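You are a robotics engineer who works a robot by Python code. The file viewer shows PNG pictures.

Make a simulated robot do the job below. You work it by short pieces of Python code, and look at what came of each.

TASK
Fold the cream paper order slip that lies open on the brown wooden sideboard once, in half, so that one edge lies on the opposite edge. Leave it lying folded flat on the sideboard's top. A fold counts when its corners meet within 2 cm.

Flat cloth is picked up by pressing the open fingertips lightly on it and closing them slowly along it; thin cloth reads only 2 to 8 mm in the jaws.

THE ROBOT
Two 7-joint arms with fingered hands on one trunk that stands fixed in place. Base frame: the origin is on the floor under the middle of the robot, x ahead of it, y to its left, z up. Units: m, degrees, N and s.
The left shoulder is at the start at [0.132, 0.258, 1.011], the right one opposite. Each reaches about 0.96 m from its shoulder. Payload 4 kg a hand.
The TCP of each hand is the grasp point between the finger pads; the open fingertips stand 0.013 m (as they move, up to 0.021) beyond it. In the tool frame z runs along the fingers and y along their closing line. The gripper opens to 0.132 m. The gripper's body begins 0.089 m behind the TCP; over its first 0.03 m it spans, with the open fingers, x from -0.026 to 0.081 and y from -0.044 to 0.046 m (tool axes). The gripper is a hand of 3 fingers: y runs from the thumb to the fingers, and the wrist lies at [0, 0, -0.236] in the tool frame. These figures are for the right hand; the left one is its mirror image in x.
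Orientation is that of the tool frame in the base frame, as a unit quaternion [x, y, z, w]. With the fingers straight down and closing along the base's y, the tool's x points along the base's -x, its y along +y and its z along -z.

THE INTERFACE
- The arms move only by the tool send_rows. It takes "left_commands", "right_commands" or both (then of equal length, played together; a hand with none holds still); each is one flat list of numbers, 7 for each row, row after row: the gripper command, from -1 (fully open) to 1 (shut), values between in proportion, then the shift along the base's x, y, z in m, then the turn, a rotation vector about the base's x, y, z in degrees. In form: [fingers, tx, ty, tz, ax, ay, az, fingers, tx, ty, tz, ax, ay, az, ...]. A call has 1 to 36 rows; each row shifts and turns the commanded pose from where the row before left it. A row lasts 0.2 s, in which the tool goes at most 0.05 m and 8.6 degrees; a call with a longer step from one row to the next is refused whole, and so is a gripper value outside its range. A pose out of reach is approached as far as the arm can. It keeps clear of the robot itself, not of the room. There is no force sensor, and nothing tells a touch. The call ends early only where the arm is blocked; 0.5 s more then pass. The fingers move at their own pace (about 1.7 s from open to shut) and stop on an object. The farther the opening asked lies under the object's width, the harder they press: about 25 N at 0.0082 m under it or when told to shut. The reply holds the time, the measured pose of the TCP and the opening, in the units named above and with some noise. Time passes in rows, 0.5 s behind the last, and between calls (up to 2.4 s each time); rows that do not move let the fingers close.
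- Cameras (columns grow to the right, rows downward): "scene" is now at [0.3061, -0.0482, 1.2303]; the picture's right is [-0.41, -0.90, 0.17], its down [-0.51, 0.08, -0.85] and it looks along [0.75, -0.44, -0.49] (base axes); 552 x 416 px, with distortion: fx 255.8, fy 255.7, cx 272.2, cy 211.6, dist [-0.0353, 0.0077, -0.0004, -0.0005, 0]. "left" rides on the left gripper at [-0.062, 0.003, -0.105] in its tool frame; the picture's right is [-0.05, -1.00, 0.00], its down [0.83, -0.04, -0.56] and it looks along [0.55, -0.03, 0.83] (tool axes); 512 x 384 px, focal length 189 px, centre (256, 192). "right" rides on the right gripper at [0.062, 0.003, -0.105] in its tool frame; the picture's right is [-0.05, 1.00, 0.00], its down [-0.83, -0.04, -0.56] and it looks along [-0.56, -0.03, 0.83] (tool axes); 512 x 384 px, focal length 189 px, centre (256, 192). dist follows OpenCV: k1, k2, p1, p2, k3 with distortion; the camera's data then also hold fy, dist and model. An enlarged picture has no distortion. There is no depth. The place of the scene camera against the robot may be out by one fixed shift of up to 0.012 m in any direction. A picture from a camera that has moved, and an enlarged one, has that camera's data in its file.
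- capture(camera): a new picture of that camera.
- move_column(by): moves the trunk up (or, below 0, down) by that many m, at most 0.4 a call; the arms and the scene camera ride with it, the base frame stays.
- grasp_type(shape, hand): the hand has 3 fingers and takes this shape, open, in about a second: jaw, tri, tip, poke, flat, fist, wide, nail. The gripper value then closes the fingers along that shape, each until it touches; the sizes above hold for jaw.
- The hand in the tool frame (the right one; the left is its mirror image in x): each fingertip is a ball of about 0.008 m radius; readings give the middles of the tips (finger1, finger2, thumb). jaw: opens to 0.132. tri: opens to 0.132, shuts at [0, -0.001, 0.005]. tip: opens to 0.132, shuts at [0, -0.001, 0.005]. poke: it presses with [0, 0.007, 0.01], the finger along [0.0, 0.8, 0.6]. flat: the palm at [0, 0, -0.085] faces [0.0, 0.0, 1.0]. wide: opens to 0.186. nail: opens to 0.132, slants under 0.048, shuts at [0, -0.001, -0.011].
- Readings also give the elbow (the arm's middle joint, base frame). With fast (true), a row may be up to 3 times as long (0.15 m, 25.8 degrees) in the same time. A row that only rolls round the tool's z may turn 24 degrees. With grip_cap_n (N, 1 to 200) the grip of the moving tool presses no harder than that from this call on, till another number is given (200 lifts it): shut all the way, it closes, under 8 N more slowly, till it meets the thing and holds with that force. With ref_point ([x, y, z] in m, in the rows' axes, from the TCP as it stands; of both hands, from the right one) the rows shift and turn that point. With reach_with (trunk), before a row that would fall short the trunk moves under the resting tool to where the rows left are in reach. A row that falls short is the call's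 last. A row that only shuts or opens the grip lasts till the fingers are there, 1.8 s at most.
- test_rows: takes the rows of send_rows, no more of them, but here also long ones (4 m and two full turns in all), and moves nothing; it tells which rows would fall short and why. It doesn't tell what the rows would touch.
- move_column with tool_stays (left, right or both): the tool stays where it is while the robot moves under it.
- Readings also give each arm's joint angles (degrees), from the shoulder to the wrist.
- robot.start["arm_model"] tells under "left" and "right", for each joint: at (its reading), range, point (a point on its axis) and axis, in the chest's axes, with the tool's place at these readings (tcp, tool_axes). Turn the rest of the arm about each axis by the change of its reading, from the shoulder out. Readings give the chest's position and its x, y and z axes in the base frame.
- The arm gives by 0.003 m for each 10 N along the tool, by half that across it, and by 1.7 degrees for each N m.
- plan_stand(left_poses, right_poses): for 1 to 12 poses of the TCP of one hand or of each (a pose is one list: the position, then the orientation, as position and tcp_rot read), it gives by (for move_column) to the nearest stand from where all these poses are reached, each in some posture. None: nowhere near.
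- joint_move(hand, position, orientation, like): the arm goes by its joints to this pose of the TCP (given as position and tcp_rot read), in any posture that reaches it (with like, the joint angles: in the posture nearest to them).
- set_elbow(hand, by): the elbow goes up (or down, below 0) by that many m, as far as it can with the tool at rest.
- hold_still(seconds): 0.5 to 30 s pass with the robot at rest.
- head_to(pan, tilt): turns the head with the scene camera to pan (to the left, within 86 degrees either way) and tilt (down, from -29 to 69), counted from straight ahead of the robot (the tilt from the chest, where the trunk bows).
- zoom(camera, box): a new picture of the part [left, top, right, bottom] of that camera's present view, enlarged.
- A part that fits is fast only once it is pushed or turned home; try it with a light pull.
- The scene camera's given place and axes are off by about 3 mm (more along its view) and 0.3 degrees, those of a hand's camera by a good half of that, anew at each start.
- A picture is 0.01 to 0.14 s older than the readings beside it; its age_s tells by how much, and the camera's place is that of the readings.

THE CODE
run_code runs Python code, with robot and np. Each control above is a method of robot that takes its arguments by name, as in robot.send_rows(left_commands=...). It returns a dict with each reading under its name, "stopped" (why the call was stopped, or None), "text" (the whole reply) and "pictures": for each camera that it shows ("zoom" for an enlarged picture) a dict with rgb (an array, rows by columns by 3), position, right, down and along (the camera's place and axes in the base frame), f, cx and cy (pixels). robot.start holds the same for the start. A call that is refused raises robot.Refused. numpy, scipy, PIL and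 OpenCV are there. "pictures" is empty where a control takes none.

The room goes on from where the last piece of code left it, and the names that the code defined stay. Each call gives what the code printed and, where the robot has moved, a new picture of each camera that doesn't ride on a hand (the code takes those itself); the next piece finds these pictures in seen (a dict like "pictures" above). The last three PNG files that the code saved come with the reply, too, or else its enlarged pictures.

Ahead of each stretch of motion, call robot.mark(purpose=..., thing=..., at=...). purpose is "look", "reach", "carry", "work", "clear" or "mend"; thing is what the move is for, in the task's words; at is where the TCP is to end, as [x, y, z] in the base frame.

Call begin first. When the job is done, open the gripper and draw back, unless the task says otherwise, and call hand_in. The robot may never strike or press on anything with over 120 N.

Request:
begin()

```text
The code runs in /workdir/runs/start0.
t: 0.0
left_position: [0.5582, 0.0855, 1.0412]
left_tcp_rot: [0.0, 1.0, 0.0, 0.0]
left_opening: 0.1318
left_shape: jaw
left_fingertips: [[-0.0118, 0.0737, 0.0053], [0.0119, 0.0735, 0.0049], [0.0008, -0.0749, 0.0036]]
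left_joint angles: [129.4, 29.1, -73.7, 85.4, -75.4, 115.3, -28.2]
left_elbow: [0.4277, 0.3985, 1.1149]
right_position: [0.4866, -0.4584, 0.9821]
right_tcp_rot: [-0.001, 1.0, 0.0, -0.001]
right_opening: 0.1319
right_shape: jaw
right_fingertips: [[0.0122, 0.074, 0.0048], [-0.0121, 0.0742, 0.0056], [0.0, -0.0749, 0.0039]]
right_joint angles: [35.3, 112.2, 1.6, 102.7, -65.2, 99.7, 102.5]
right_elbow: [0.1324, -0.5738, 1.1448]
trunk travel left (down, up): [-0.075, 0.387]
chest position: [0.0995, -0.0019, 1.0254]
chest axes: [[0.9269, 0.0005, -0.3753], [0.0, 1.0, 0.0014], [0.3753, -0.0013, 0.9269]]
head pan, tilt: [-26.3, 9.9]
at 0 s; pictures: scene
```

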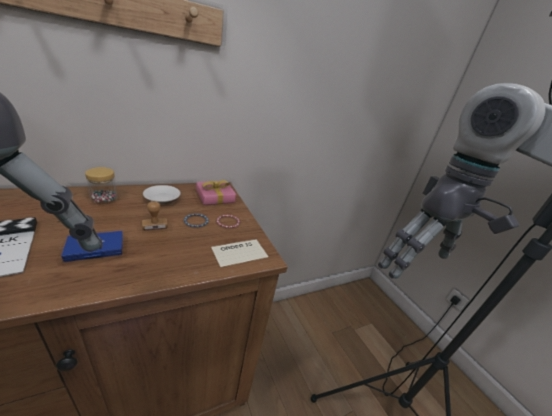

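```python
import numpy as np
from PIL import Image
print(robot.start.keys())
for k,v in robot.start.items():
    if k not in('pictures',): print(k, v)
p=robot.start['pictures']['scene']
print({k:v for k,v in p.items() if k!='rgb'})
z=robot.zoom(camera='scene',box=[190,210,300,292])
print({k:v for k,v in z['pictures']['zoom'].items() if k!='rgb'})
Image.fromarray(z['pictures']['zoom']['rgb']).save('z0.png')
for c in('left','right'):
    r=robot.capture(camera=c)
    Image.fromarray(r['pictures'][c]['rgb']).resize((1024,768),Image.LANCZOS).save(c+'0.png')
    print({k:v for k,v in r['pictures'][c].items() if k!='rgb'})
    globals()['cap0_'+c]=r['pictures'][c]
z0=z['pictures']['zoom']
```

```text
dict_keys(['stopped', 'text', 't', 'left_position', 'left_tcp_rot', 'left_opening', 'left_shape', 'left_fingertips', 'left_joint angles', 'left_elbow', 'right_position', 'right_tcp_rot', 'right_opening', 'right_shape', 'right_fingertips', 'right_joint angles', 'right_elbow', 'trunk travel left (down, up)', 'chest position', 'chest axes', 'head pan, tilt', 'pictures', 'arm_model'])
stopped None
text t: 0.0
left_position: [0.5582, 0.0855, 1.0412]
left_tcp_rot: [0.0, 1.0, 0.0, 0.0]
left_opening: 0.1318
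left_shape: jaw
left_fingertips: [[-0.0118, 0.0737, 0.0053], [0.0119, 0.0735, 0.0049], [0.0008, -0.0749, 0.0036]]
left_joint angles: [129.4, 29.1, -73.7, 85.4, -75.4, 115.3, -28.2]
left_elbow: [0.4277, 0.3985, 1.1149]
right_position: [0.4866, -0.4584, 0.9821]
right_tcp_rot: [-0.001, 1.0, 0.0, -0.001]
right_opening: 0.1319
right_shape: jaw
right_fingertips: [[0.0122, 0.074, 0.0048], [-0.0121, 0.0742, 0.0056], [0.0, -0.0749, 0.0039]]
right_joint angles: [35.3, 112.2, 1.6, 102.7, -65.2, 99.7, 102.5]
right_elbow: [0.1324, -0.5738, 1.1448]
trunk travel left (down, up): [-0.075, 0.387]
chest position: [0.0995, -0.0019, 1.0254]
chest axes: [[0.9269, 0.0005, -0.3753], [0.0, 1.0, 0.0014], [0.3753, -0.0013, 0.9269]]
head pan, tilt: [-26.3, 9.9]
t 0.0
left_position [0.5582, 0.0855, 1.0412]
left_tcp_rot [0.0, 1.0, 0.0, 0.0]
left_opening 0.1318
left_shape jaw
left_fingertips [[-0.0118, 0.0737, 0.0053], [0.0119, 0.0735, 0.0049], [0.0008, -0.0749, 0.0036]]
left_joint angles [129.4, 29.1, -73.7, 85.4, -75.4, 115.3, -28.2]
left_elbow [0.4277, 0.3985, 1.1149]
right_position [0.4866, -0.4584, 0.9821]
right_tcp_rot [-0.001, 1.0, 0.0, -0.001]
right_opening 0.1319
right_shape jaw
right_fingertips [[0.0122, 0.074, 0.0048], [-0.0121, 0.0742, 0.0056], [0.0, -0.0749, 0.0039]]
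right_joint angles [35.3, 112.2, 1.6, 102.7, -65.2, 99.7, 102.5]
right_elbow [0.1324, -0.5738, 1.1448]
trunk travel left (down, up) [-0.075, 0.387]
chest position [0.0995, -0.0019, 1.0254]
chest axes [[0.9269, 0.0005, -0.3753], [0.0, 1.0, 0.0014], [0.3753, -0.0013, 0.9269]]
head pan, tilt [-26.3, 9.9]
arm_model {'left': {'at': [129.37, 29.08, -73.67, 85.4, -75.43, 115.26, -28.16], 'range': [[-66.0, 170.0], [-23.0, 147.0], [-147.0, 147.0], [2.0, 144.0], [-164.0, 164.0], [-115.0, 115.0], [-172.0, 172.0]], 'point': [[0.0344, 0.186, -0.0008], [0.0344, 0.2596, -0.0009], [0.1029, 0.3091, 0.0559], [0.2685, 0.3984, 0.2046], [0.3169, 0.3209, 0.2874], [0.3226, 0.0884, 0.407], [0.3435, 0.0883, 0.3561]], 'axis': [[-0.0005, -1.0, 0.0013], [-0.6386, 0.0013, 0.7696], [-0.6728, -0.4864, -0.5574], [0.7179, -0.2469, -0.6509], [-0.2324, 0.7964, -0.5584], [0.8158, 0.4722, 0.334], [-0.3798, 0.0018, 0.9251]], 'slides': [False, False, False, False, False, False, False], 'tcp': [0.4124, 0.088, 0.1884], 'tool_axes': [[-0.9251, -0.0004, -0.3798], [0.0003, 1.0, -0.0019], [0.3798, -0.0018, -0.9251]]}, 'right': {'at': [35.25, 112.17, 1.6, 102.65, -65.19, 99.67, 102.48], 'range': [[-66.0, 170.0], [-23.0, 147.0], [-147.0, 147.0], [2.0, 144.0], [-164.0, 164.0], [-115.0, 115.0], [-172.0, 172.0]], 'point': [[0.0342, -0.1832, -0.0004], [0.0341, -0.2568, -0.0003], [0.0117, -0.3511, 0.0311], [-0.0154, -0.5708, 0.1234], [0.0818, -0.5738, 0.199], [0.2783, -0.4561, 0.3253], [0.2991, -0.4562, 0.2744]], 'axis': [[-0.0005, -1.0, 0.0013], [-0.8134, -0.0003, -0.5817], [-0.22, -0.9255, 0.3082], [-0.5609, 0.3785, 0.7363], [0.8269, 0.2133, 0.5203], [-0.1992, 0.9764, -0.0837], [0.3795, -0.0019, -0.9252]], 'slides': [False, False, False, False, False, False, False], 'tcp': [0.368, -0.4566, 0.1067], 'tool_axes': [[-0.9252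, -0.0001, -0.3795], [0.0007, 1.0, -0.0018], [0.3795, -0.0019, -0.9252]]}}
{'position': array([ 0.3061, -0.0482,  1.2303]), 'right': array([-0.4114, -0.8963,  0.1653]), 'down': array([-0.513 ,  0.0778, -0.8549]), 'along': array([ 0.7534, -0.4365, -0.4918]), 'f': 255.8, 'cx': 272.2, 'cy': 211.6, 'fy': 255.7, 'dist': array([-0.0353,  0.0077, -0.0004, -0.0005,  0.    ]), 'model': 'radial', 'age_s': 0.044}
{'position': array([ 0.3061, -0.0482,  1.2303]), 'right': array([-0.4114, -0.8963,  0.1653]), 'down': array([-0.513 ,  0.0778, -0.8549]), 'along': array([ 0.7534, -0.4365, -0.4918]), 'f': 1276.3, 'cx': 412.7, 'cy': 10.4, 'age_s': 0.044}
{'position': array([0.6203, 0.0889, 1.1454]), 'right': array([ 5.120e-02, -9.987e-01, -8.000e-04]), 'down': array([-0.8299, -0.043 ,  0.5563]), 'along': array([-0.5557, -0.0278, -0.8309]), 'f': 189.2, 'cx': 256.0, 'cy': 192.0, 'age_s': 0.048}
{'position': array([ 0.4248, -0.4564,  1.0857]), 'right': array([5.050e-02, 9.988e-01, 2.000e-04]), 'down': array([ 0.8317, -0.0421,  0.5536]), 'along': array([ 0.553 , -0.0278, -0.8327]), 'f': 189.2, 'cx': 256.0, 'cy': 192.0, 'age_s': 0.053}
at 0 s; pictures: z0.png, left0.png, right0.png
```

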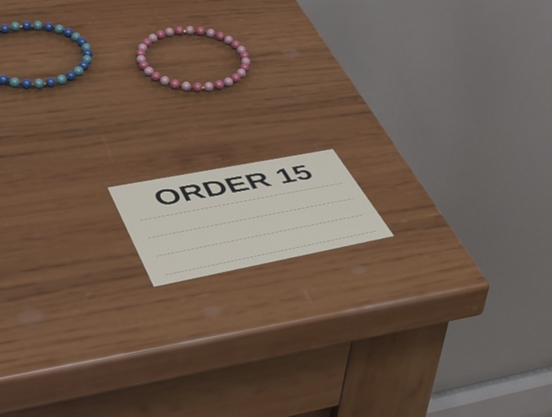

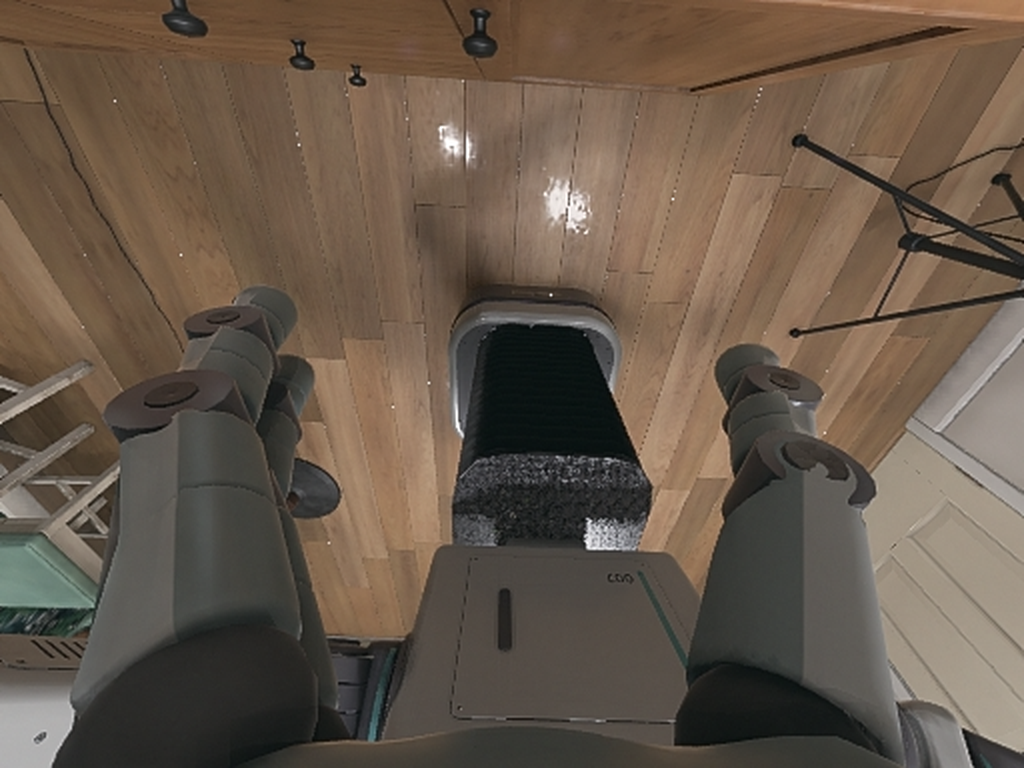

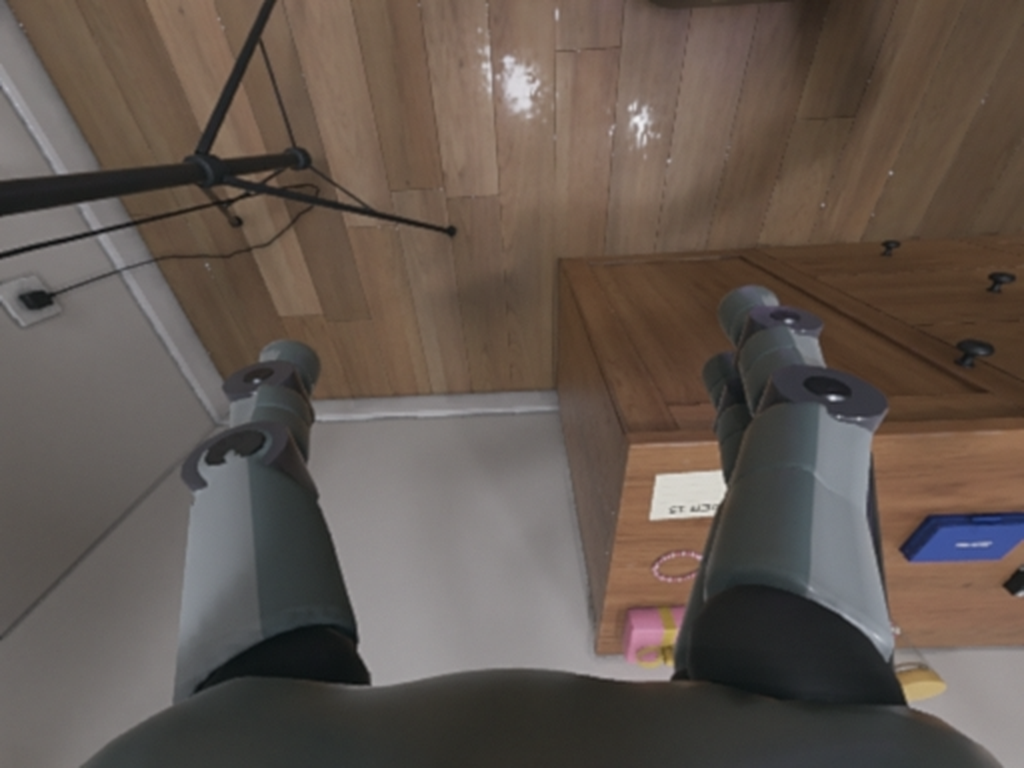

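```python
zr=robot.zoom(camera='right',box=[295,205,385,300])['pictures']['zoom']
Image.fromarray(zr['rgb']).save('zr.png')
print({k:v for k,v in zr.items() if k!='rgb'}, zr['rgb'].shape)
zs=robot.zoom(camera='scene',box=[120,160,300,296])['pictures']['zoom']
Image.fromarray(zs['rgb']).resize((1104,832),Image.LANCZOS).save('zs.png')
print({k:v for k,v in zs.items() if k!='rgb'}, zs['rgb'].shape)
Image.fromarray(robot.start['pictures']['scene']['rgb']).resize((1104,832),Image.LANCZOS).save('s0.png')
```

```text
{'position': array([ 0.4248, -0.4564,  1.0857]), 'right': array([5.050e-02, 9.988e-01, 2.000e-04]), 'down': array([ 0.8317, -0.0421,  0.5536]), 'along': array([ 0.553 , -0.0278, -0.8327]), 'f': 764.6, 'cx': -83.5, 'cy': -52.5, 'age_s': 0.053} (384, 512, 3)
{'position': array([ 0.3061, -0.0482,  1.2303]), 'right': array([-0.4114, -0.8963,  0.1653]), 'down': array([-0.513 ,  0.0778, -0.8549]), 'along': array([ 0.7534, -0.4365, -0.4918]), 'f': 773.8, 'cx': 467.1, 'cy': 157.8, 'age_s': 0.044} (417, 552, 3)
at 0 s; pictures: zr.png, zs.png, s0.png
```

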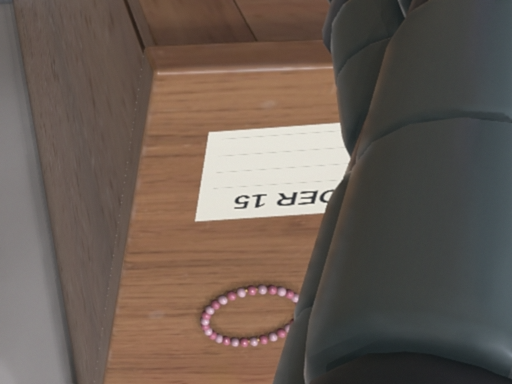

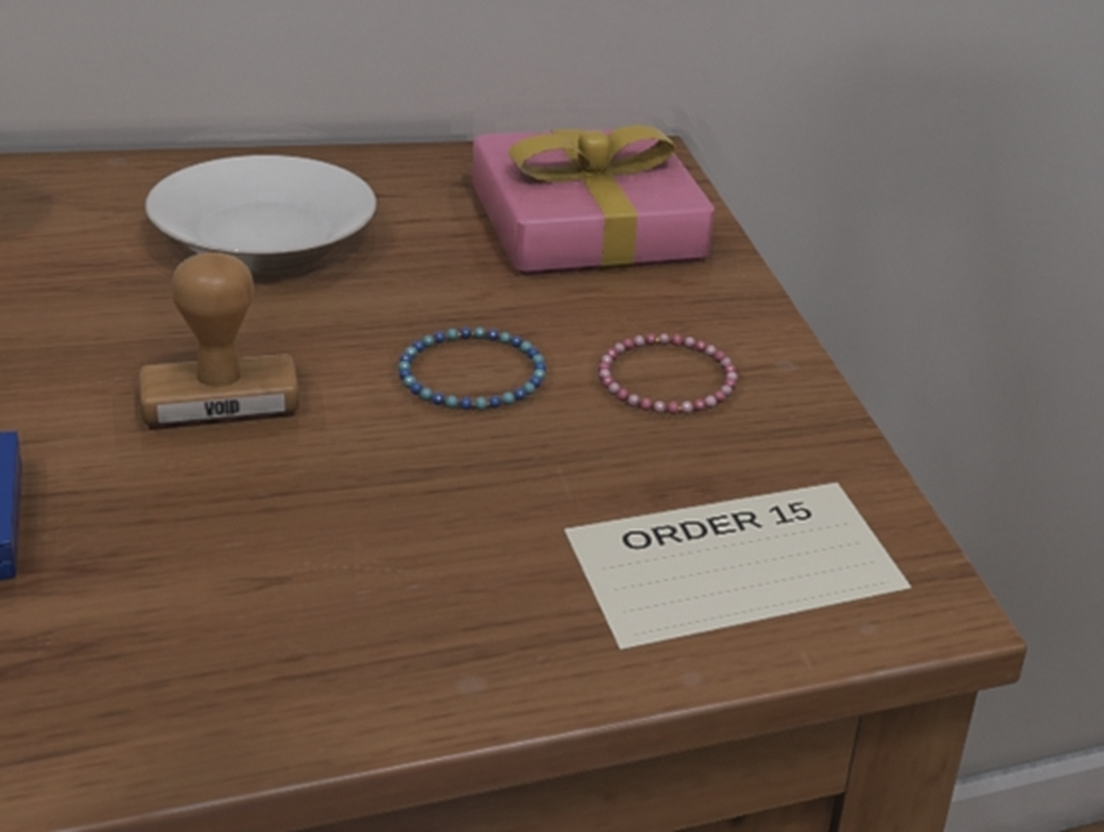

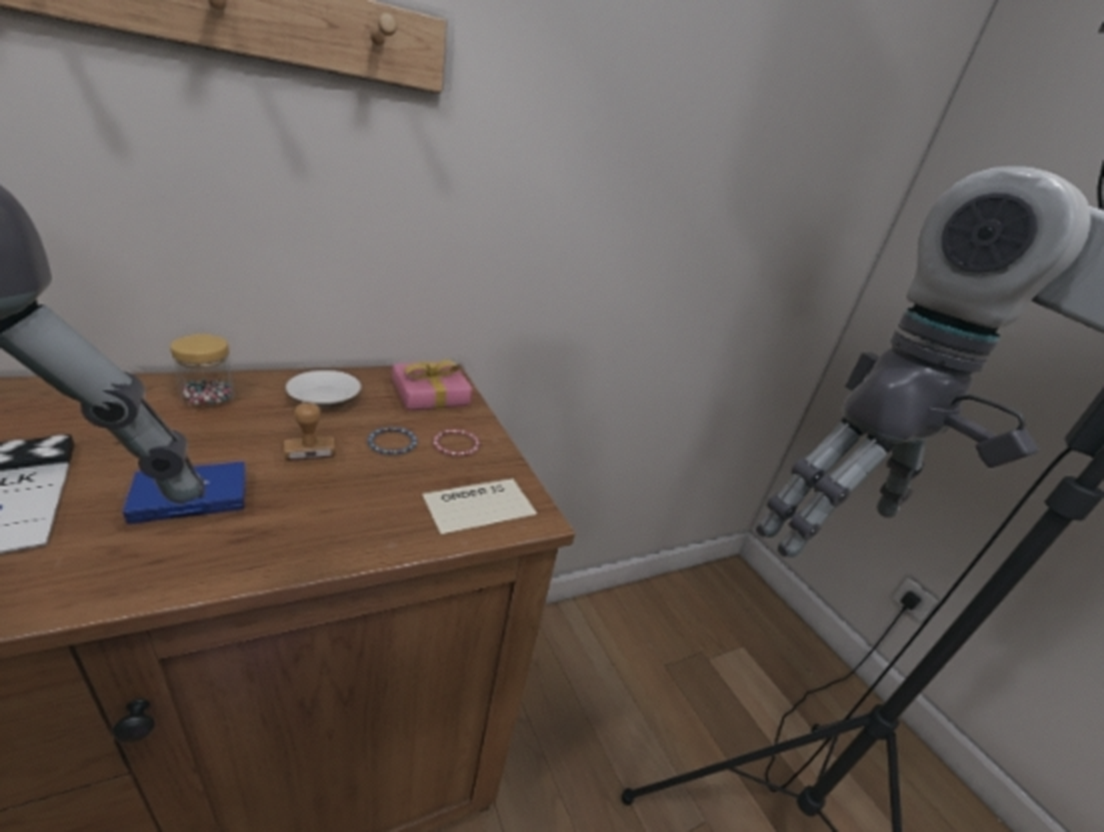

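```python
import cv2
def ray(p,u,v):
    d=p['along']+p['right']*(u-p['cx'])/p['f']+p['down']*(v-p['cy'])/p['f']
    return np.array(p['position']),d/np.linalg.norm(d)
def tri(rs):
    A=np.zeros((3,3));b=np.zeros(3)
    for o,d in rs:
        M=np.eye(3)-np.outer(d,d);A+=M;b+=M@o
    x=np.linalg.solve(A,b)
    return x,[round(float(np.linalg.norm(np.cross(x-o,d))),4) for o,d in rs]
def onz(p,u,v,z):
    o,d=ray(p,u,v);return o+d*(z-o[2])/d[2]
def proj(p,X):
    q=np.array(X)-p['position'];w=q@p['along']
    return np.array([p['cx']+p['f']*(q@p['right'])/w,p['cy']+p['f']*(q@p['down'])/w])
np.set_printoptions(precision=4,suppress=True)
print('near right',tri([ray(z0,393.5,236),ray(zr,208.5,132)]))
print('far right',tri([ray(z0,332.5,149),ray(zr,195,221)]))
print('corner',tri([ray(z0,487,283),ray(zr,155,72)]))
print('bracelet',tri([ray(z0,193,58),ray(zr,252,316)]))
for z in (0.84,0.85,0.86):
    c=[onz(z0,u,v,z) for u,v in[(107.5,187),(332.5,149),(393.5,236),(154,286)]]
    print(z,np.array(c),[np.linalg.norm(c[i]-c[(i+1)%4]) for i in range(4)])
```

```text
near right (array([ 0.7424, -0.3166,  0.8038]), [0.004, 0.004])
far right (array([ 0.8183, -0.3123,  0.8035]), [0.0043, 0.0043])
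corner (array([ 0.6991, -0.3498,  0.8026]), [0.0042, 0.0042])
bracelet (array([ 0.918 , -0.2608,  0.8051]), [0.0046, 0.0046])
0.84 [[ 0.7752 -0.1752  0.84  ]
 [ 0.7807 -0.292   0.84  ]
 [ 0.7106 -0.2957  0.84  ]
 [ 0.7053 -0.1791  0.84  ]] [np.float64(0.11694647876853846), np.float64(0.07017720723223853), np.float64(0.1167596229082191), np.float64(0.07006396184739917)]
0.85 [[ 0.7632 -0.172   0.85  ]
 [ 0.7685 -0.2858  0.85  ]
 [ 0.7003 -0.2894  0.85  ]
 [ 0.695  -0.1757  0.85  ]] [np.float64(0.11395015597149678), np.float64(0.06837917476407966), np.float64(0.11376808760439588), np.float64(0.06826883087513672)]
0.86 [[ 0.7512 -0.1687  0.86  ]
 [ 0.7564 -0.2795  0.86  ]
 [ 0.6899 -0.283   0.86  ]
 [ 0.6848 -0.1724  0.86  ]] [np.float64(0.11095383317445498), np.float64(0.06658114229592103), np.float64(0.1107765523005727), np.float64(0.06647369990287437)]
at 0 s; pictures: none, as the robot has not moved
```

```python
from scipy.spatial.transform import Rotation as Rot, Slerp
from scipy.optimize import least_squares
S0=robot.start['pictures']['scene']
def ray(p,u,v):
    if 'dist' in p and p.get('dist') is not None:
        K=np.array([[p['f'],0,p['cx']],[0,p.get('fy',p['f']),p['cy']],[0,0,1.]])
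        a,b=cv2.undistortPoints(np.array([[[u,v]]],float),K,np.array(p['dist'],float))[0,0]
    else: a,b=(u-p['cx'])/p['f'],(v-p['cy'])/p['f']
    d=p['along']+p['right']*a+p['down']*b
    return np.array(p['position']),d/np.linalg.norm(d)
print('lamp hub',tri([ray(S0,882/2,720/2),ray(cap0_right,207/2,170/2),]))
print('lamp hub2',tri([ray(S0,812/2,802/2),ray(cap0_right,300/2,158/2),]))
print('foot',tri([ray(S0,628/2,797/2),ray(cap0_right,452/2,231/2),ray(cap0_left,799/2,141/2)]))
for n,(u,v) in dict(pad1=(127,520),pad2=(245,507),pad3=(245,470),stamp=(310,458),b1=(392,441),b2=(456,443),edgeL=(0,636),edgeC=(574,533),back=(460,365)).items():
    print(n,onz(S0,u/2,v/2,0.803))
# subpixel slip corners
def quad(p,guess,w=5):
    g=p['rgb'].astype(float)[:,:,1]+p['rgb'].astype(float)[:,:,2]
    from scipy.ndimage import map_coordinates
    L=[]
    G=np.array(guess,float);cen=G.mean(0)
    for i in range(4):
        a,b=G[i],G[(i+1)%4];t=(b-a)/np.linalg.norm(b-a);n=np.array([t[1],-t[0]])
        if n@(a-cen)<0:n=-n
        pts=[]
        for s in np.linspace(.08,.92,40):
            c=a+(b-a)*s;k=np.arange(-w,w+.01,.25)
            pr=map_coordinates(g,[c[1]+k*n[1],c[0]+k*n[0]],order=1)
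            hi,lo=pr[:4].mean(),pr[-4:].mean()
            if hi-lo<40: continue
            off=-w+np.clip((pr-lo)/(hi-lo),0,1).mean()*2*w
            pts.append(c+off*n)
        pts=np.array(pts,np.float32);vx,vy,x0,y0=cv2.fitLine(pts,cv2.DIST_HUBER,0,.01,.01).ravel()
        L.append(np.cross([x0,y0,1],[x0+vx,y0+vy,1]))
    out=[]
    for i in range(4):
        q=np.cross(L[i-1],L[i]);out.append(q[:2]/q[2])
    return np.array(out)
q0=quad(z0,[(107.5,187),(332.5,149),(393.5,236),(154,286)])
print(q0)
c=np.array([onz(z0,u,v,0.803) for u,v in q0]);print(c,c.mean(0),[np.linalg.norm(c[i]-c[(i+1)%4]) for i in range(4)])
print([onz(zr,u,v,0.803) for u,v in[(195,221),(208.5,132)]])
zz=robot.zoom(camera='scene',box=[370,195,470,290])['pictures']['zoom']
Image.fromarray(zz['rgb']).resize((1104,832),Image.LANCZOS).save('a.png')
zz2=robot.zoom(camera='scene',box=[0,140,130,260])['pictures']['zoom']
Image.fromarray(zz2['rgb']).resize((1104,832),Image.LANCZOS).save('b.png')
```

```text
lamp hub (array([ 0.4465, -0.8743,  0.4938]), [0.0, 0.0])
lamp hub2 (array([ 0.4448, -0.8804,  0.2093]), [0.0012, 0.0012])
foot (array([ 0.6357, -0.626 ,  0.0246]), [0.0016, 0.0013, 0.0005])
pad1 [0.8418 0.1266 0.803 ]
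pad2 [0.8387 0.0143 0.803 ]
pad3 [0.9125 0.0163 0.803 ]
stamp [ 0.9252 -0.0603  0.803 ]
b1 [ 0.9484 -0.1725  0.803 ]
b2 [ 0.9273 -0.2632  0.803 ]
edgeL [0.7099 0.1909 0.803 ]
edgeC [ 0.7033 -0.3508  0.803 ]
back [ 1.1975 -0.3495  0.803 ]
[[106.8375 186.9157]
 [332.3415 148.4026]
 [393.7893 235.6456]
 [153.2988 286.3884]]
[[ 0.8198 -0.1869  0.803 ]
 [ 0.8262 -0.3153  0.803 ]
 [ 0.7492 -0.3194  0.803 ]
 [ 0.7429 -0.1911  0.803 ]] [ 0.7845 -0.2532  0.803 ] [np.float64(0.12847731204489568), np.float64(0.07715700316215086), np.float64(0.1284919483566389), np.float64(0.07701501024693151)]
[array([ 0.8119, -0.3134,  0.803 ]), array([ 0.7374, -0.3175,  0.803 ])]
at 0 s; pictures: a.png, b.png
```

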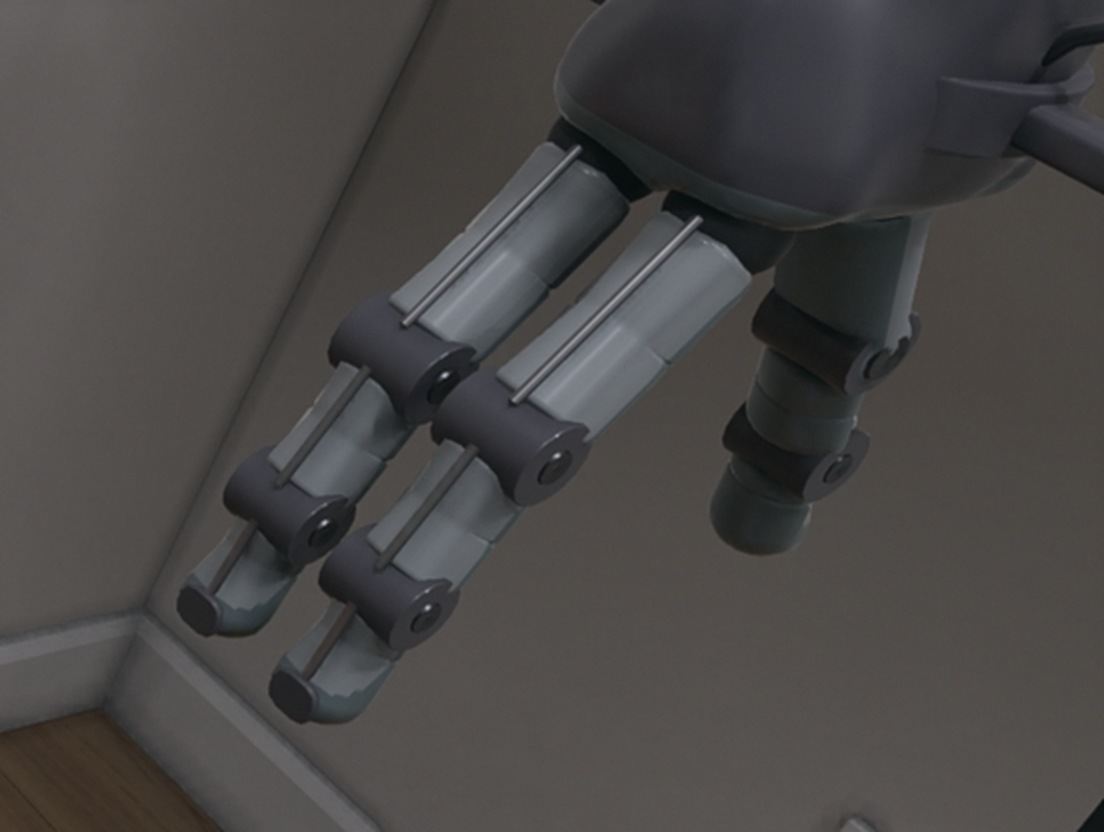

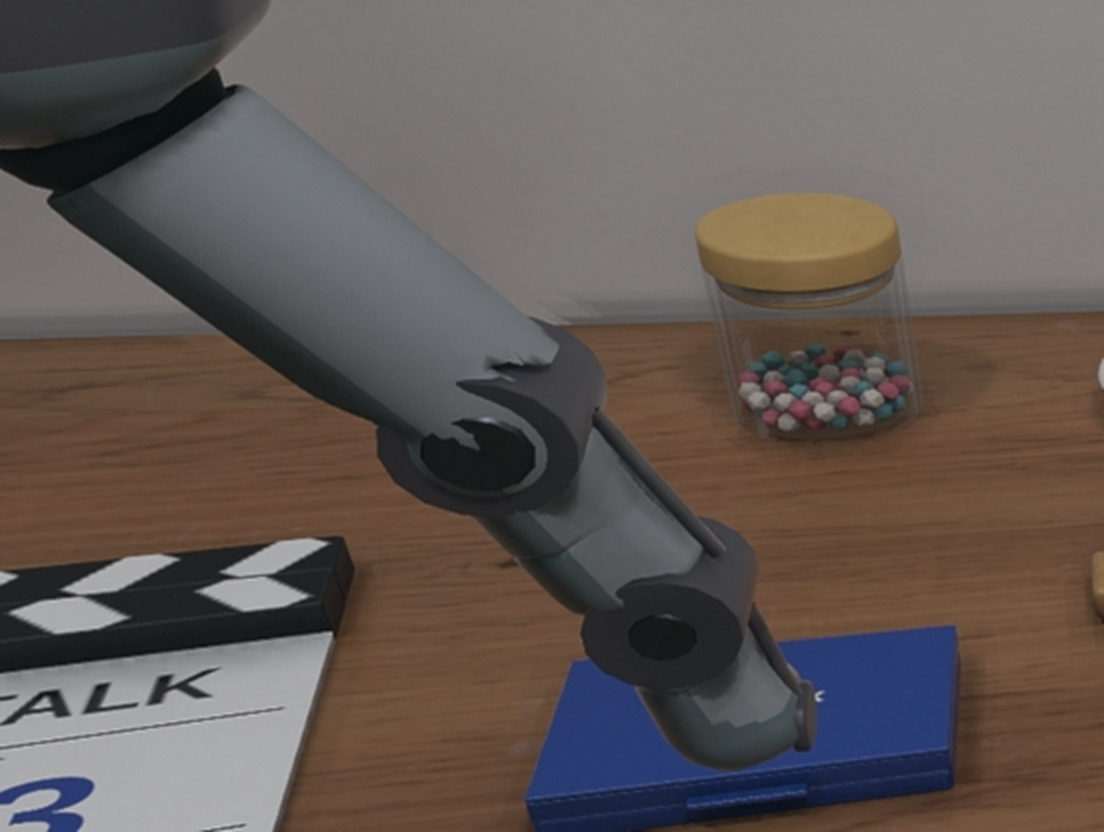

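```python
from PIL import ImageDraw
def tips(r,h):
    R=Rot.from_quat(r[h+'_tcp_rot']);return np.array(r[h+'_position'])+R.apply(np.array(r[h+'_fingertips']))
def draw(p,pts,name,sc=2,rad=0.008):
    im=Image.fromarray(p['rgb']);im=im.resize((im.width*sc,im.height*sc),Image.LANCZOS);d=ImageDraw.Draw(im)
    for X in pts:
        u,v=(proj(p,X)+.5)*sc;r=rad*p['f']/((X-p['position'])@p['along'])*sc
        if r>0:d.ellipse([u-r,v-r,u+r,v+r],outline=(255,0,0))
    im.save(name)
draw(zz,tips(robot.start,'right'),'a.png');draw(zz2,tips(robot.start,'left'),'b.png')
draw(cap0_right,tips(robot.start,'right'),'c.png')
Rdown=Rot.from_quat([0,1,0,0])
def pose(p,R): return list(map(float,p))+list(map(float,R.as_quat()))
Rz=lambda a:Rot.from_euler('z',a,degrees=True);Rx=lambda a:Rot.from_euler('x',a,degrees=True);Ry=lambda a:Rot.from_euler('y',a,degrees=True)
for P,R in[([0.776,-0.251,0.812],Rz(3)*Rdown),([0.776,-0.251,0.86],Rz(3)*Rdown),([0.776,-0.251,0.818],Rz(3)*Rx(45)*Rdown),([0.776,-0.251,0.818],Rz(3)*Rx(60)*Rdown)]:
    d=np.array(P)-robot.start['right_position'];rv=(R*Rot.from_quat(robot.start['right_tcp_rot']).inv()).as_rotvec(degrees=True)
    print(R.apply([0,0,1]),robot.test_rows(right_commands=[0,*map(float,d),*map(float,rv)])['text'])
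```

```text
[ 0.  0. -1.] right hand would fall short: row 1 (row 1: joint 1, 2 at its end (1 is at the shoulder); short by 0.008 m and 0.0 degrees; another posture of the arm reaches the last pose; with reach_with the robot looks for a place from which the rows are in reach)
right fingertips at the last pose, as now bent (base frame): [[0.759, -0.178, 0.807], [0.783, -0.177, 0.807], [0.778, -0.326, 0.808]]
[ 0.  0. -1.] right hand would fall short: row 1 (row 1: joint 2 at its end (1 is at the shoulder); short by 0.012 m and 0.0 degrees; another posture of the arm reaches the last pose; with reach_with the robot looks for a place from which the rows are in reach)
right fingertips at the last pose, as now bent (base frame): [[0.759, -0.178, 0.855], [0.783, -0.177, 0.855], [0.778, -0.326, 0.856]]
[-0.037   0.7061 -0.7071] every row is in reach
right fingertips at the last pose, as now bent (base frame): [[0.76, -0.196, 0.867], [0.784, -0.195, 0.867], [0.777, -0.301, 0.762]]
[-0.0453  0.8648 -0.5   ] every row is in reach
right fingertips at the last pose, as now bent (base frame): [[0.76, -0.21, 0.88], [0.784, -0.209, 0.88], [0.776, -0.285, 0.751]]
at 0 s; pictures: scene, a.png, b.png, c.png
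```

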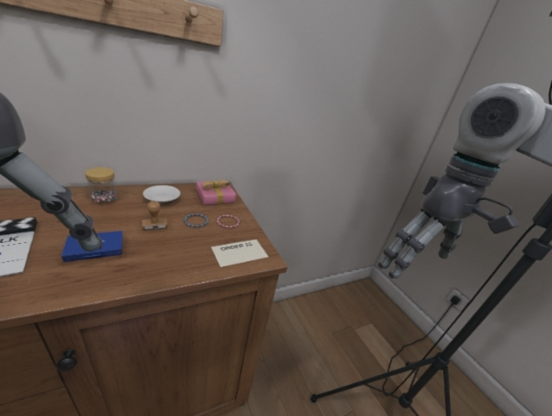

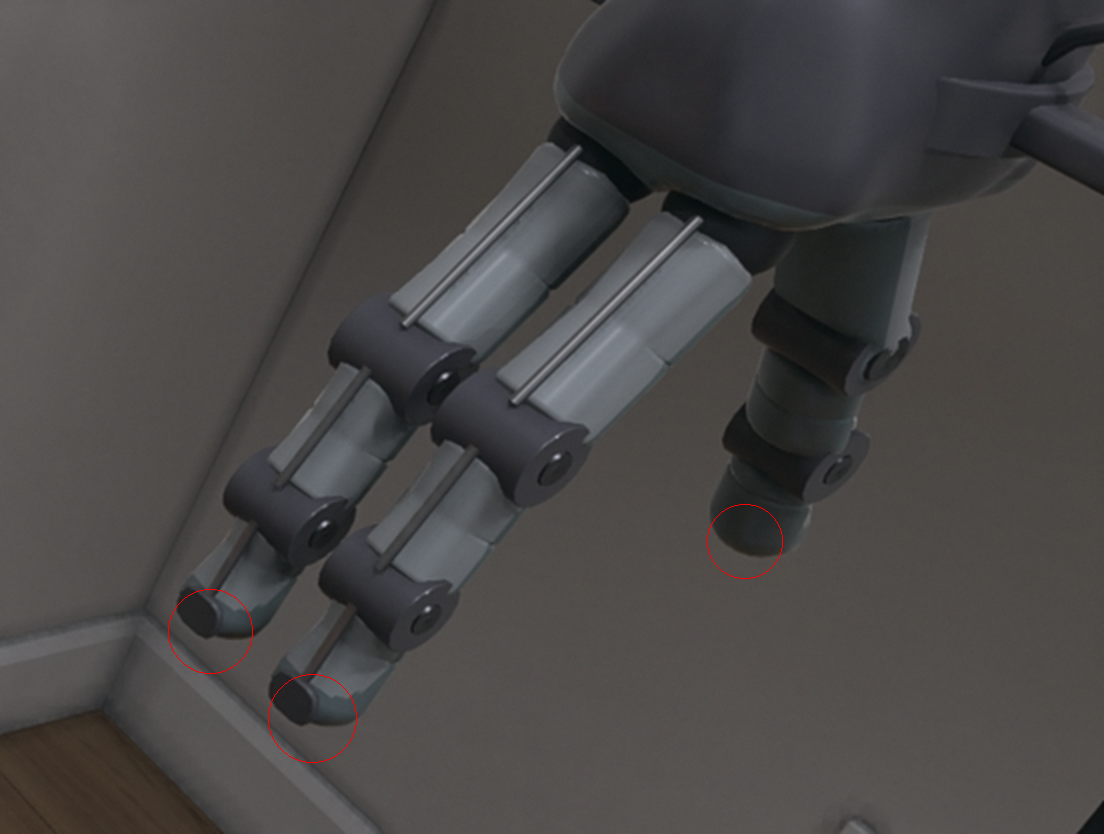

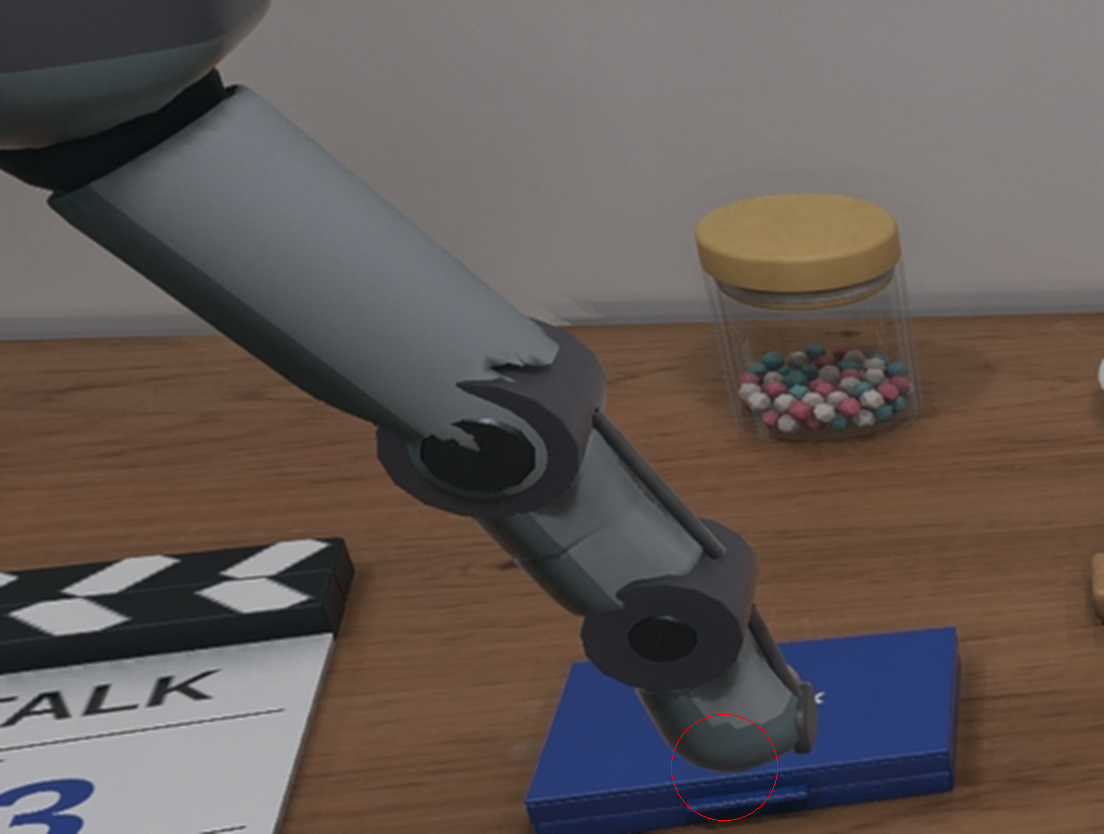

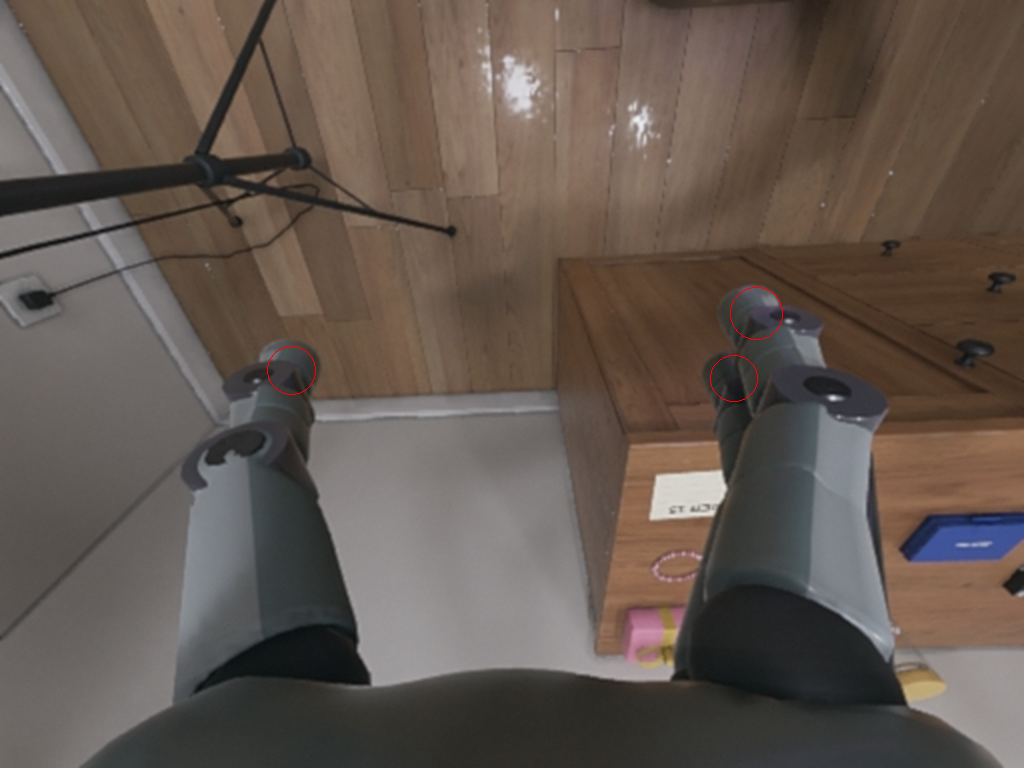

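```python
AM=robot.start['arm_model']
def chest(r): return np.array(r['chest position']),np.array(r['chest axes']).T
def fk(h,q,ch=None):
    m=AM[h];cp,cR=ch or chest(robot.start)
    R=np.eye(3);t=np.zeros(3);pts=[]
    for i in range(7):
        a=np.array(m['axis'][i]);a=a/np.linalg.norm(a);p=np.array(m['point'][i])
        pts.append(cp+cR@(R@p+t))
        Ri=Rot.from_rotvec(a*np.radians(q[i]-m['at'][i])).as_matrix()
        t=t+R@(p-Ri@p);R=R@Ri
    return cp+cR@(R@np.array(m['tcp'])+t),Rot.from_matrix(cR@R@np.array(m['tool_axes']).T),np.array(pts)
for h in('left','right'):
    p,R,pts=fk(h,AM[h]['at']);print(p,R.as_quat(),pts)
def ik(h,P,R,q0,ch=None,w=1e-5):
    lo,hi=np.array(AM[h]['range']).T
    def f(q):
        p,Rr,_=fk(h,q,ch);return np.r_[p-P,0.2*(Rr*R.inv()).as_rotvec(),w*(q-q0)]
    s=least_squares(f,np.clip(q0,lo+1.01,hi-1.01),bounds=(lo+1,hi-1),x_scale=50)
    return s.x,np.linalg.norm(s.fun[:6])
rng=np.random.default_rng(0)
def iks(h,P,R,n=25,ch=None):
    lo,hi=np.array(AM[h]['range']).T;out=[]
    for i in range(n):
        q,e=ik(h,np.array(P),R,rng.uniform(lo,hi),ch,w=1e-6)
        if e<1e-3: out.append((q,fk(h,q,ch)[2][3]))
    return sorted(out,key=lambda a:a[1][2])
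for q,e in iks('right',[0.774,-0.251,0.812],Rz(3)*Rdown,30): print(np.round(q),e)
```

```text
[0.5525 0.0861 1.0454] [-0.0002  1.     -0.0002  0.0024] [[0.1311 0.1841 1.012 ]
 [0.131  0.2577 1.012 ]
 [0.2159 0.3072 1.039 ]
 [0.4252 0.3964 1.1148]
 [0.5011 0.3188 1.1733]
 [0.5513 0.0861 1.2817]
 [0.5515 0.0861 1.2267]]
[ 0.4806 -0.4585  0.9856] [-0.      1.     -0.0003  0.0023] [[ 0.131  -0.1851  1.0119]
 [ 0.131  -0.2587  1.012 ]
 [ 0.122  -0.353   1.0493]
 [ 0.1315 -0.5729  1.1448]
 [ 0.25   -0.5759  1.1784]
 [ 0.4795 -0.4583  1.2218]
 [ 0.4797 -0.4583  1.1669]]
[  90.   24.  -47.   73.   58. -114.  -58.] [ 0.4364 -0.3732  0.912 ]
[  90.   24.  -47.   73.   58. -114.  -58.] [ 0.4364 -0.3732  0.912 ]
[  90.   21.  -31.   55. -140.  114.   99.] [ 0.4408 -0.3669  0.9188]
[  90.   21.  -31.   55. -140.  114.   99.] [ 0.4408 -0.3669  0.9188]
[-65. 146.  90.  75.  92. -93. -52.] [ 0.4298 -0.4224  1.0292]
[ 124.   31. -109.   52.  -74.   86.  106.] [ 0.434  -0.4061  1.0651]
[ 139.   22. -146.   55.  -42.   73.   99.] [ 0.4288 -0.3722  1.1336]
[ 139.   22. -146.   55.  -42.   73.   99.] [ 0.4288 -0.3722  1.1336]
[143. -22. 139.  72.  49.  70.  57.] [ 0.4202 -0.1508  1.1572]
at 0 s; pictures: none, as the robot has not moved
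```

```python
q0=np.array(AM['right']['at'])
H=np.array([0.762,-0.251,0.895]);RH=Rz(3)*Rdown
qg,e=ik('right',H,RH,np.array([120,32,-100,52,-85,90,106.]));print(np.round(qg),e,fk('right',qg)[2][3])
for s in np.linspace(0,1,11):
    p,R,pts=fk('right',q0+(qg-q0)*s);print(round(s,1),p,R.apply([0,0,1]),pts[3])
q=qg
for P,R in[([0.774,-0.251,0.815],Rz(3)*Rdown),([0.774,-0.26,0.84],Rz(3)*Rx(20)*Rdown),([0.774,-0.28,0.818],Rz(3)*Rx(45)*Rdown),([0.774,-0.28,0.818],Rz(3)*Rx(60)*Rdown)]:
    q,e=ik('right',np.array(P),R,q);print(np.round(q),round(e,4),fk('right',q)[2][3])
```

```text
[125.  32. -97.  52. -81.  97. 107.] 2.0176055820619271e-07 [ 0.4282 -0.4116  1.0799]
0.0 [ 0.4806 -0.4585  0.9856] [ 0.0045 -0.0005 -1.    ] [ 0.1315 -0.5729  1.1448]
0.1 [ 0.4939 -0.4872  0.961 ] [ 0.0401  0.1412 -0.9892] [ 0.1298 -0.5891  1.0965]
0.2 [ 0.514  -0.4983  0.9285] [ 0.0592  0.2675 -0.9617] [ 0.1428 -0.5974  1.0502]
0.3 [ 0.5417 -0.4909  0.8945] [ 0.0565  0.3702 -0.9272] [ 0.1692 -0.5976  1.0102]
0.4 [ 0.5751 -0.4666  0.8646] [ 0.0322  0.4417 -0.8966] [ 0.2063 -0.5899  0.9805]
0.5 [ 0.611  -0.4293  0.8428] [-0.0079  0.4753 -0.8798] [ 0.2504 -0.5746  0.9639]
0.6 [ 0.6461 -0.3849  0.831 ] [-0.0525  0.466  -0.8832] [ 0.2972 -0.5523  0.9617]
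0.7 [ 0.6785 -0.3396  0.8296] [-0.0871  0.4113 -0.9073] [ 0.3421 -0.5239  0.974 ]
0.8 [ 0.708  -0.2996  0.8387] [-0.0965  0.3118 -0.9452] [ 0.3811 -0.4903  0.9996]
0.9 [ 0.7355 -0.2693  0.8596] [-0.069   0.1719 -0.9827] [ 0.4106 -0.4526  1.036 ]
1.0 [ 0.762 -0.251  0.895] [ 0.  0. -1.] [ 0.4282 -0.4116  1.0799]
[119.  31. -98.  52. -82.  90. 107.] 0.0 [ 0.4352 -0.4092  1.0459]
[114.  37. -90.  48. -70.  90.  98.] 0.0 [ 0.4194 -0.4403  1.0244]
[102.  40. -80.  39. -53.  90.  84.] 0.0 [ 0.4081 -0.4528  0.9685]
[ 96.  37. -75.  30. -42.  95.  78.] 0.0 [ 0.4118 -0.4386  0.9402]
at 0 s; pictures: none, as the robot has not moved
```

```python
for H in ([0.745,-0.255,0.96],[0.73,-0.26,0.97],[0.75,-0.255,0.94]):
    H=np.array(H)
    qg,e=ik('right',H,RH,np.array([125,32,-100,52,-85,90,106.]));print(H,np.round(qg),e,fk('right',qg)[2][3])
    for s in np.linspace(0.3,1,8):
        p,R,pts=fk('right',q0+(qg-q0)*s);print('  ',round(s,1),p,R.apply([0,0,1]),'thumb',p+R.apply([0,-.075,.004]))
print(robot.plan_stand(right_poses=[pose([0.774,-0.251,0.812],RH)])['text'])
```

```text
[ 0.745 -0.255  0.96 ] [131.  33. -97.  53. -79. 103. 108.] 3.222958218926656e-07 [ 0.4183 -0.4148  1.1092]
   0.3 [ 0.5373 -0.4894  0.9084] [ 0.0557  0.3762 -0.9249] thumb [ 0.5246 -0.556   0.8762]
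   0.4 [ 0.5703 -0.4652  0.8848] [ 0.0301  0.4491 -0.893 ] thumb [ 0.558  -0.5293  0.8477]
   0.5 [ 0.6059 -0.4286  0.8701] [-0.0114  0.4827 -0.8757] thumb [ 0.5954 -0.4918  0.8309]
   0.6 [ 0.6405 -0.3852  0.8659] [-0.0567  0.4721 -0.8797] thumb [ 0.633  -0.4493  0.8274]
   0.7 [ 0.6719 -0.3413  0.8723] [-0.0907  0.4151 -0.9052] thumb [ 0.6682 -0.4078  0.8378]
   0.8 [ 0.6995 -0.3024  0.8893] [-0.0984  0.3134 -0.9445] thumb [ 0.6996 -0.3723  0.8619]
   0.9 [ 0.7238 -0.2729  0.9177] [-0.0691  0.1721 -0.9827] thumb [ 0.7269 -0.346   0.9006]
   1.0 [ 0.745 -0.255  0.96 ] [ 0.  0. -1.] thumb [ 0.7489 -0.3299  0.956 ]
[ 0.73 -0.26  0.97] [132.  35. -97.  57. -79. 104. 109.] 3.4484067459398833e-07 [ 0.4092 -0.4282  1.1131]
   0.3 [ 0.5327 -0.4868  0.9138] [ 0.0544  0.3644 -0.9297] thumb [ 0.5203 -0.554   0.8824]
   0.4 [ 0.564  -0.4633  0.8925] [ 0.0305  0.4358 -0.8995] thumb [ 0.5522 -0.5281  0.8563]
   0.5 [ 0.598  -0.4281  0.8798] [-0.0085  0.469  -0.8831] thumb [ 0.5881 -0.4919  0.8415]
   0.6 [ 0.6311 -0.3863  0.8773] [-0.0513  0.4592 -0.8868] thumb [ 0.6243 -0.451   0.8397]
   0.7 [ 0.6612 -0.3438  0.8848] [-0.0835  0.4043 -0.9108] thumb [ 0.6581 -0.4108  0.8509]
   0.8 [ 0.6875 -0.3061  0.9021] [-0.0911  0.3056 -0.9478] thumb [ 0.688  -0.3763  0.8752]
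   0.9 [ 0.7103 -0.2774  0.9298] [-0.0641  0.168  -0.9837] thumb [ 0.7137 -0.3506  0.913 ]
   1.0 [ 0.73 -0.26  0.97] [ 0.  0. -1.] thumb [ 0.7339 -0.3349  0.966 ]
[ 0.75  -0.255  0.94 ] [130.  33. -97.  53. -79. 101. 108.] 2.708409072864831e-07 [ 0.4206 -0.4154  1.1009]
   0.3 [ 0.5383 -0.4894  0.9042] [ 0.0554  0.3743 -0.9257] thumb [ 0.5253 -0.5561  0.8722]
   0.4 [ 0.5714 -0.4652  0.8788] [ 0.0303  0.4468 -0.8941] thumb [ 0.5586 -0.5293  0.8419]
   0.5 [ 0.6069 -0.4285  0.862 ] [-0.0106  0.4804 -0.877 ] thumb [ 0.596  -0.4917  0.8229]
   0.6 [ 0.6417 -0.3849  0.8555] [-0.0555  0.4701 -0.8808] thumb [ 0.6336 -0.449   0.8172]
   0.7 [ 0.6734 -0.3407  0.8595] [-0.0895  0.4139 -0.9059] thumb [ 0.669  -0.4074  0.8251]
   0.8 [ 0.7016 -0.3018  0.874 ] [-0.0976  0.313  -0.9447] thumb [ 0.7012 -0.3718  0.8466]
   0.9 [ 0.727  -0.2725  0.8999] [-0.0689  0.1721 -0.9827] thumb [ 0.7298 -0.3456  0.8829]
   1.0 [ 0.75  -0.255  0.94 ] [ 0. -0. -1.] thumb [ 0.7539 -0.3299  0.936 ]
by: 0.0
at 0 s; pictures: scene
```

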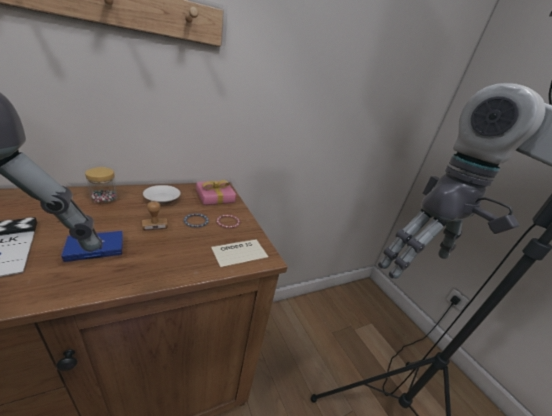

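```python
H=np.array([0.748,-0.255,0.955])
robot.mark(purpose='reach',thing='cream paper order slip',at=[0.774,-0.251,0.815])
r=robot.joint_move(hand='right',position=list(map(float,H)),orientation=list(map(float,RH.as_quat())),like=[131,33,-97,53,-79,103,108])
print(r['text'])
def cap(c,name=None,sc=2):
    p=robot.capture(camera=c)['pictures'][c]
    if name: Image.fromarray(p['rgb']).resize((p['rgb'].shape[1]*sc,p['rgb'].shape[0]*sc),Image.LANCZOS).save(name)
    return p
def zoom(c,box,name=None,sc=2):
    p=robot.zoom(camera=c,box=[int(b) for b in box])['pictures']['zoom']
    if name: Image.fromarray(p['rgb']).resize((p['rgb'].shape[1]*sc,p['rgb'].shape[0]*sc),Image.LANCZOS).save(name)
    return p
c1=cap('right','a.png');r1=r
print({k:v for k,v in c1.items() if k!='rgb'})
```

```text
t: 5.0
left_position: [0.5579, 0.0847, 1.0402]
left_tcp_rot: [0.0, 1.0, 0.0, -0.001]
left_opening: 0.1318
left_shape: jaw
left_fingertips: [[-0.0118, 0.0737, 0.0053], [0.0119, 0.0735, 0.0049], [0.0008, -0.0749, 0.0036]]
left_joint angles: [129.0, 29.1, -73.8, 85.6, -75.5, 115.1, -28.1]
left_elbow: [0.4245, 0.3985, 1.1194]
right_position: [0.7471, -0.2549, 0.9555]
right_tcp_rot: [-0.028, 1.0, 0.002, 0.001]
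right_opening: 0.1319
right_shape: jaw
right_fingertips: [[0.0122, 0.074, 0.0048], [-0.0121, 0.0742, 0.0056], [0.0, -0.0749, 0.0039]]
right_joint angles: [131.3, 33.7, -97.6, 55.1, -78.5, 101.7, 108.3]
right_elbow: [0.4132, -0.4197, 1.1144]
trunk travel left (down, up): [-0.075, 0.387]
chest position: [0.0997, -0.0005, 1.028]
chest axes: [[0.9281, 0.0002, -0.3723], [0.0, 1.0, 0.0005], [0.3723, -0.0005, 0.9281]]
head pan, tilt: [-26.3, 9.9]
{'position': array([ 0.6844, -0.2565,  1.0603]), 'right': array([-0.003,  1.   ,  0.002]), 'down': array([0.8305, 0.0013, 0.5571]), 'along': array([ 0.557 ,  0.0034, -0.8305]), 'f': 189.2, 'cx': 256.0, 'cy': 192.0, 'age_s': 0.047}
at 5 s; pictures: scene, a.png
```

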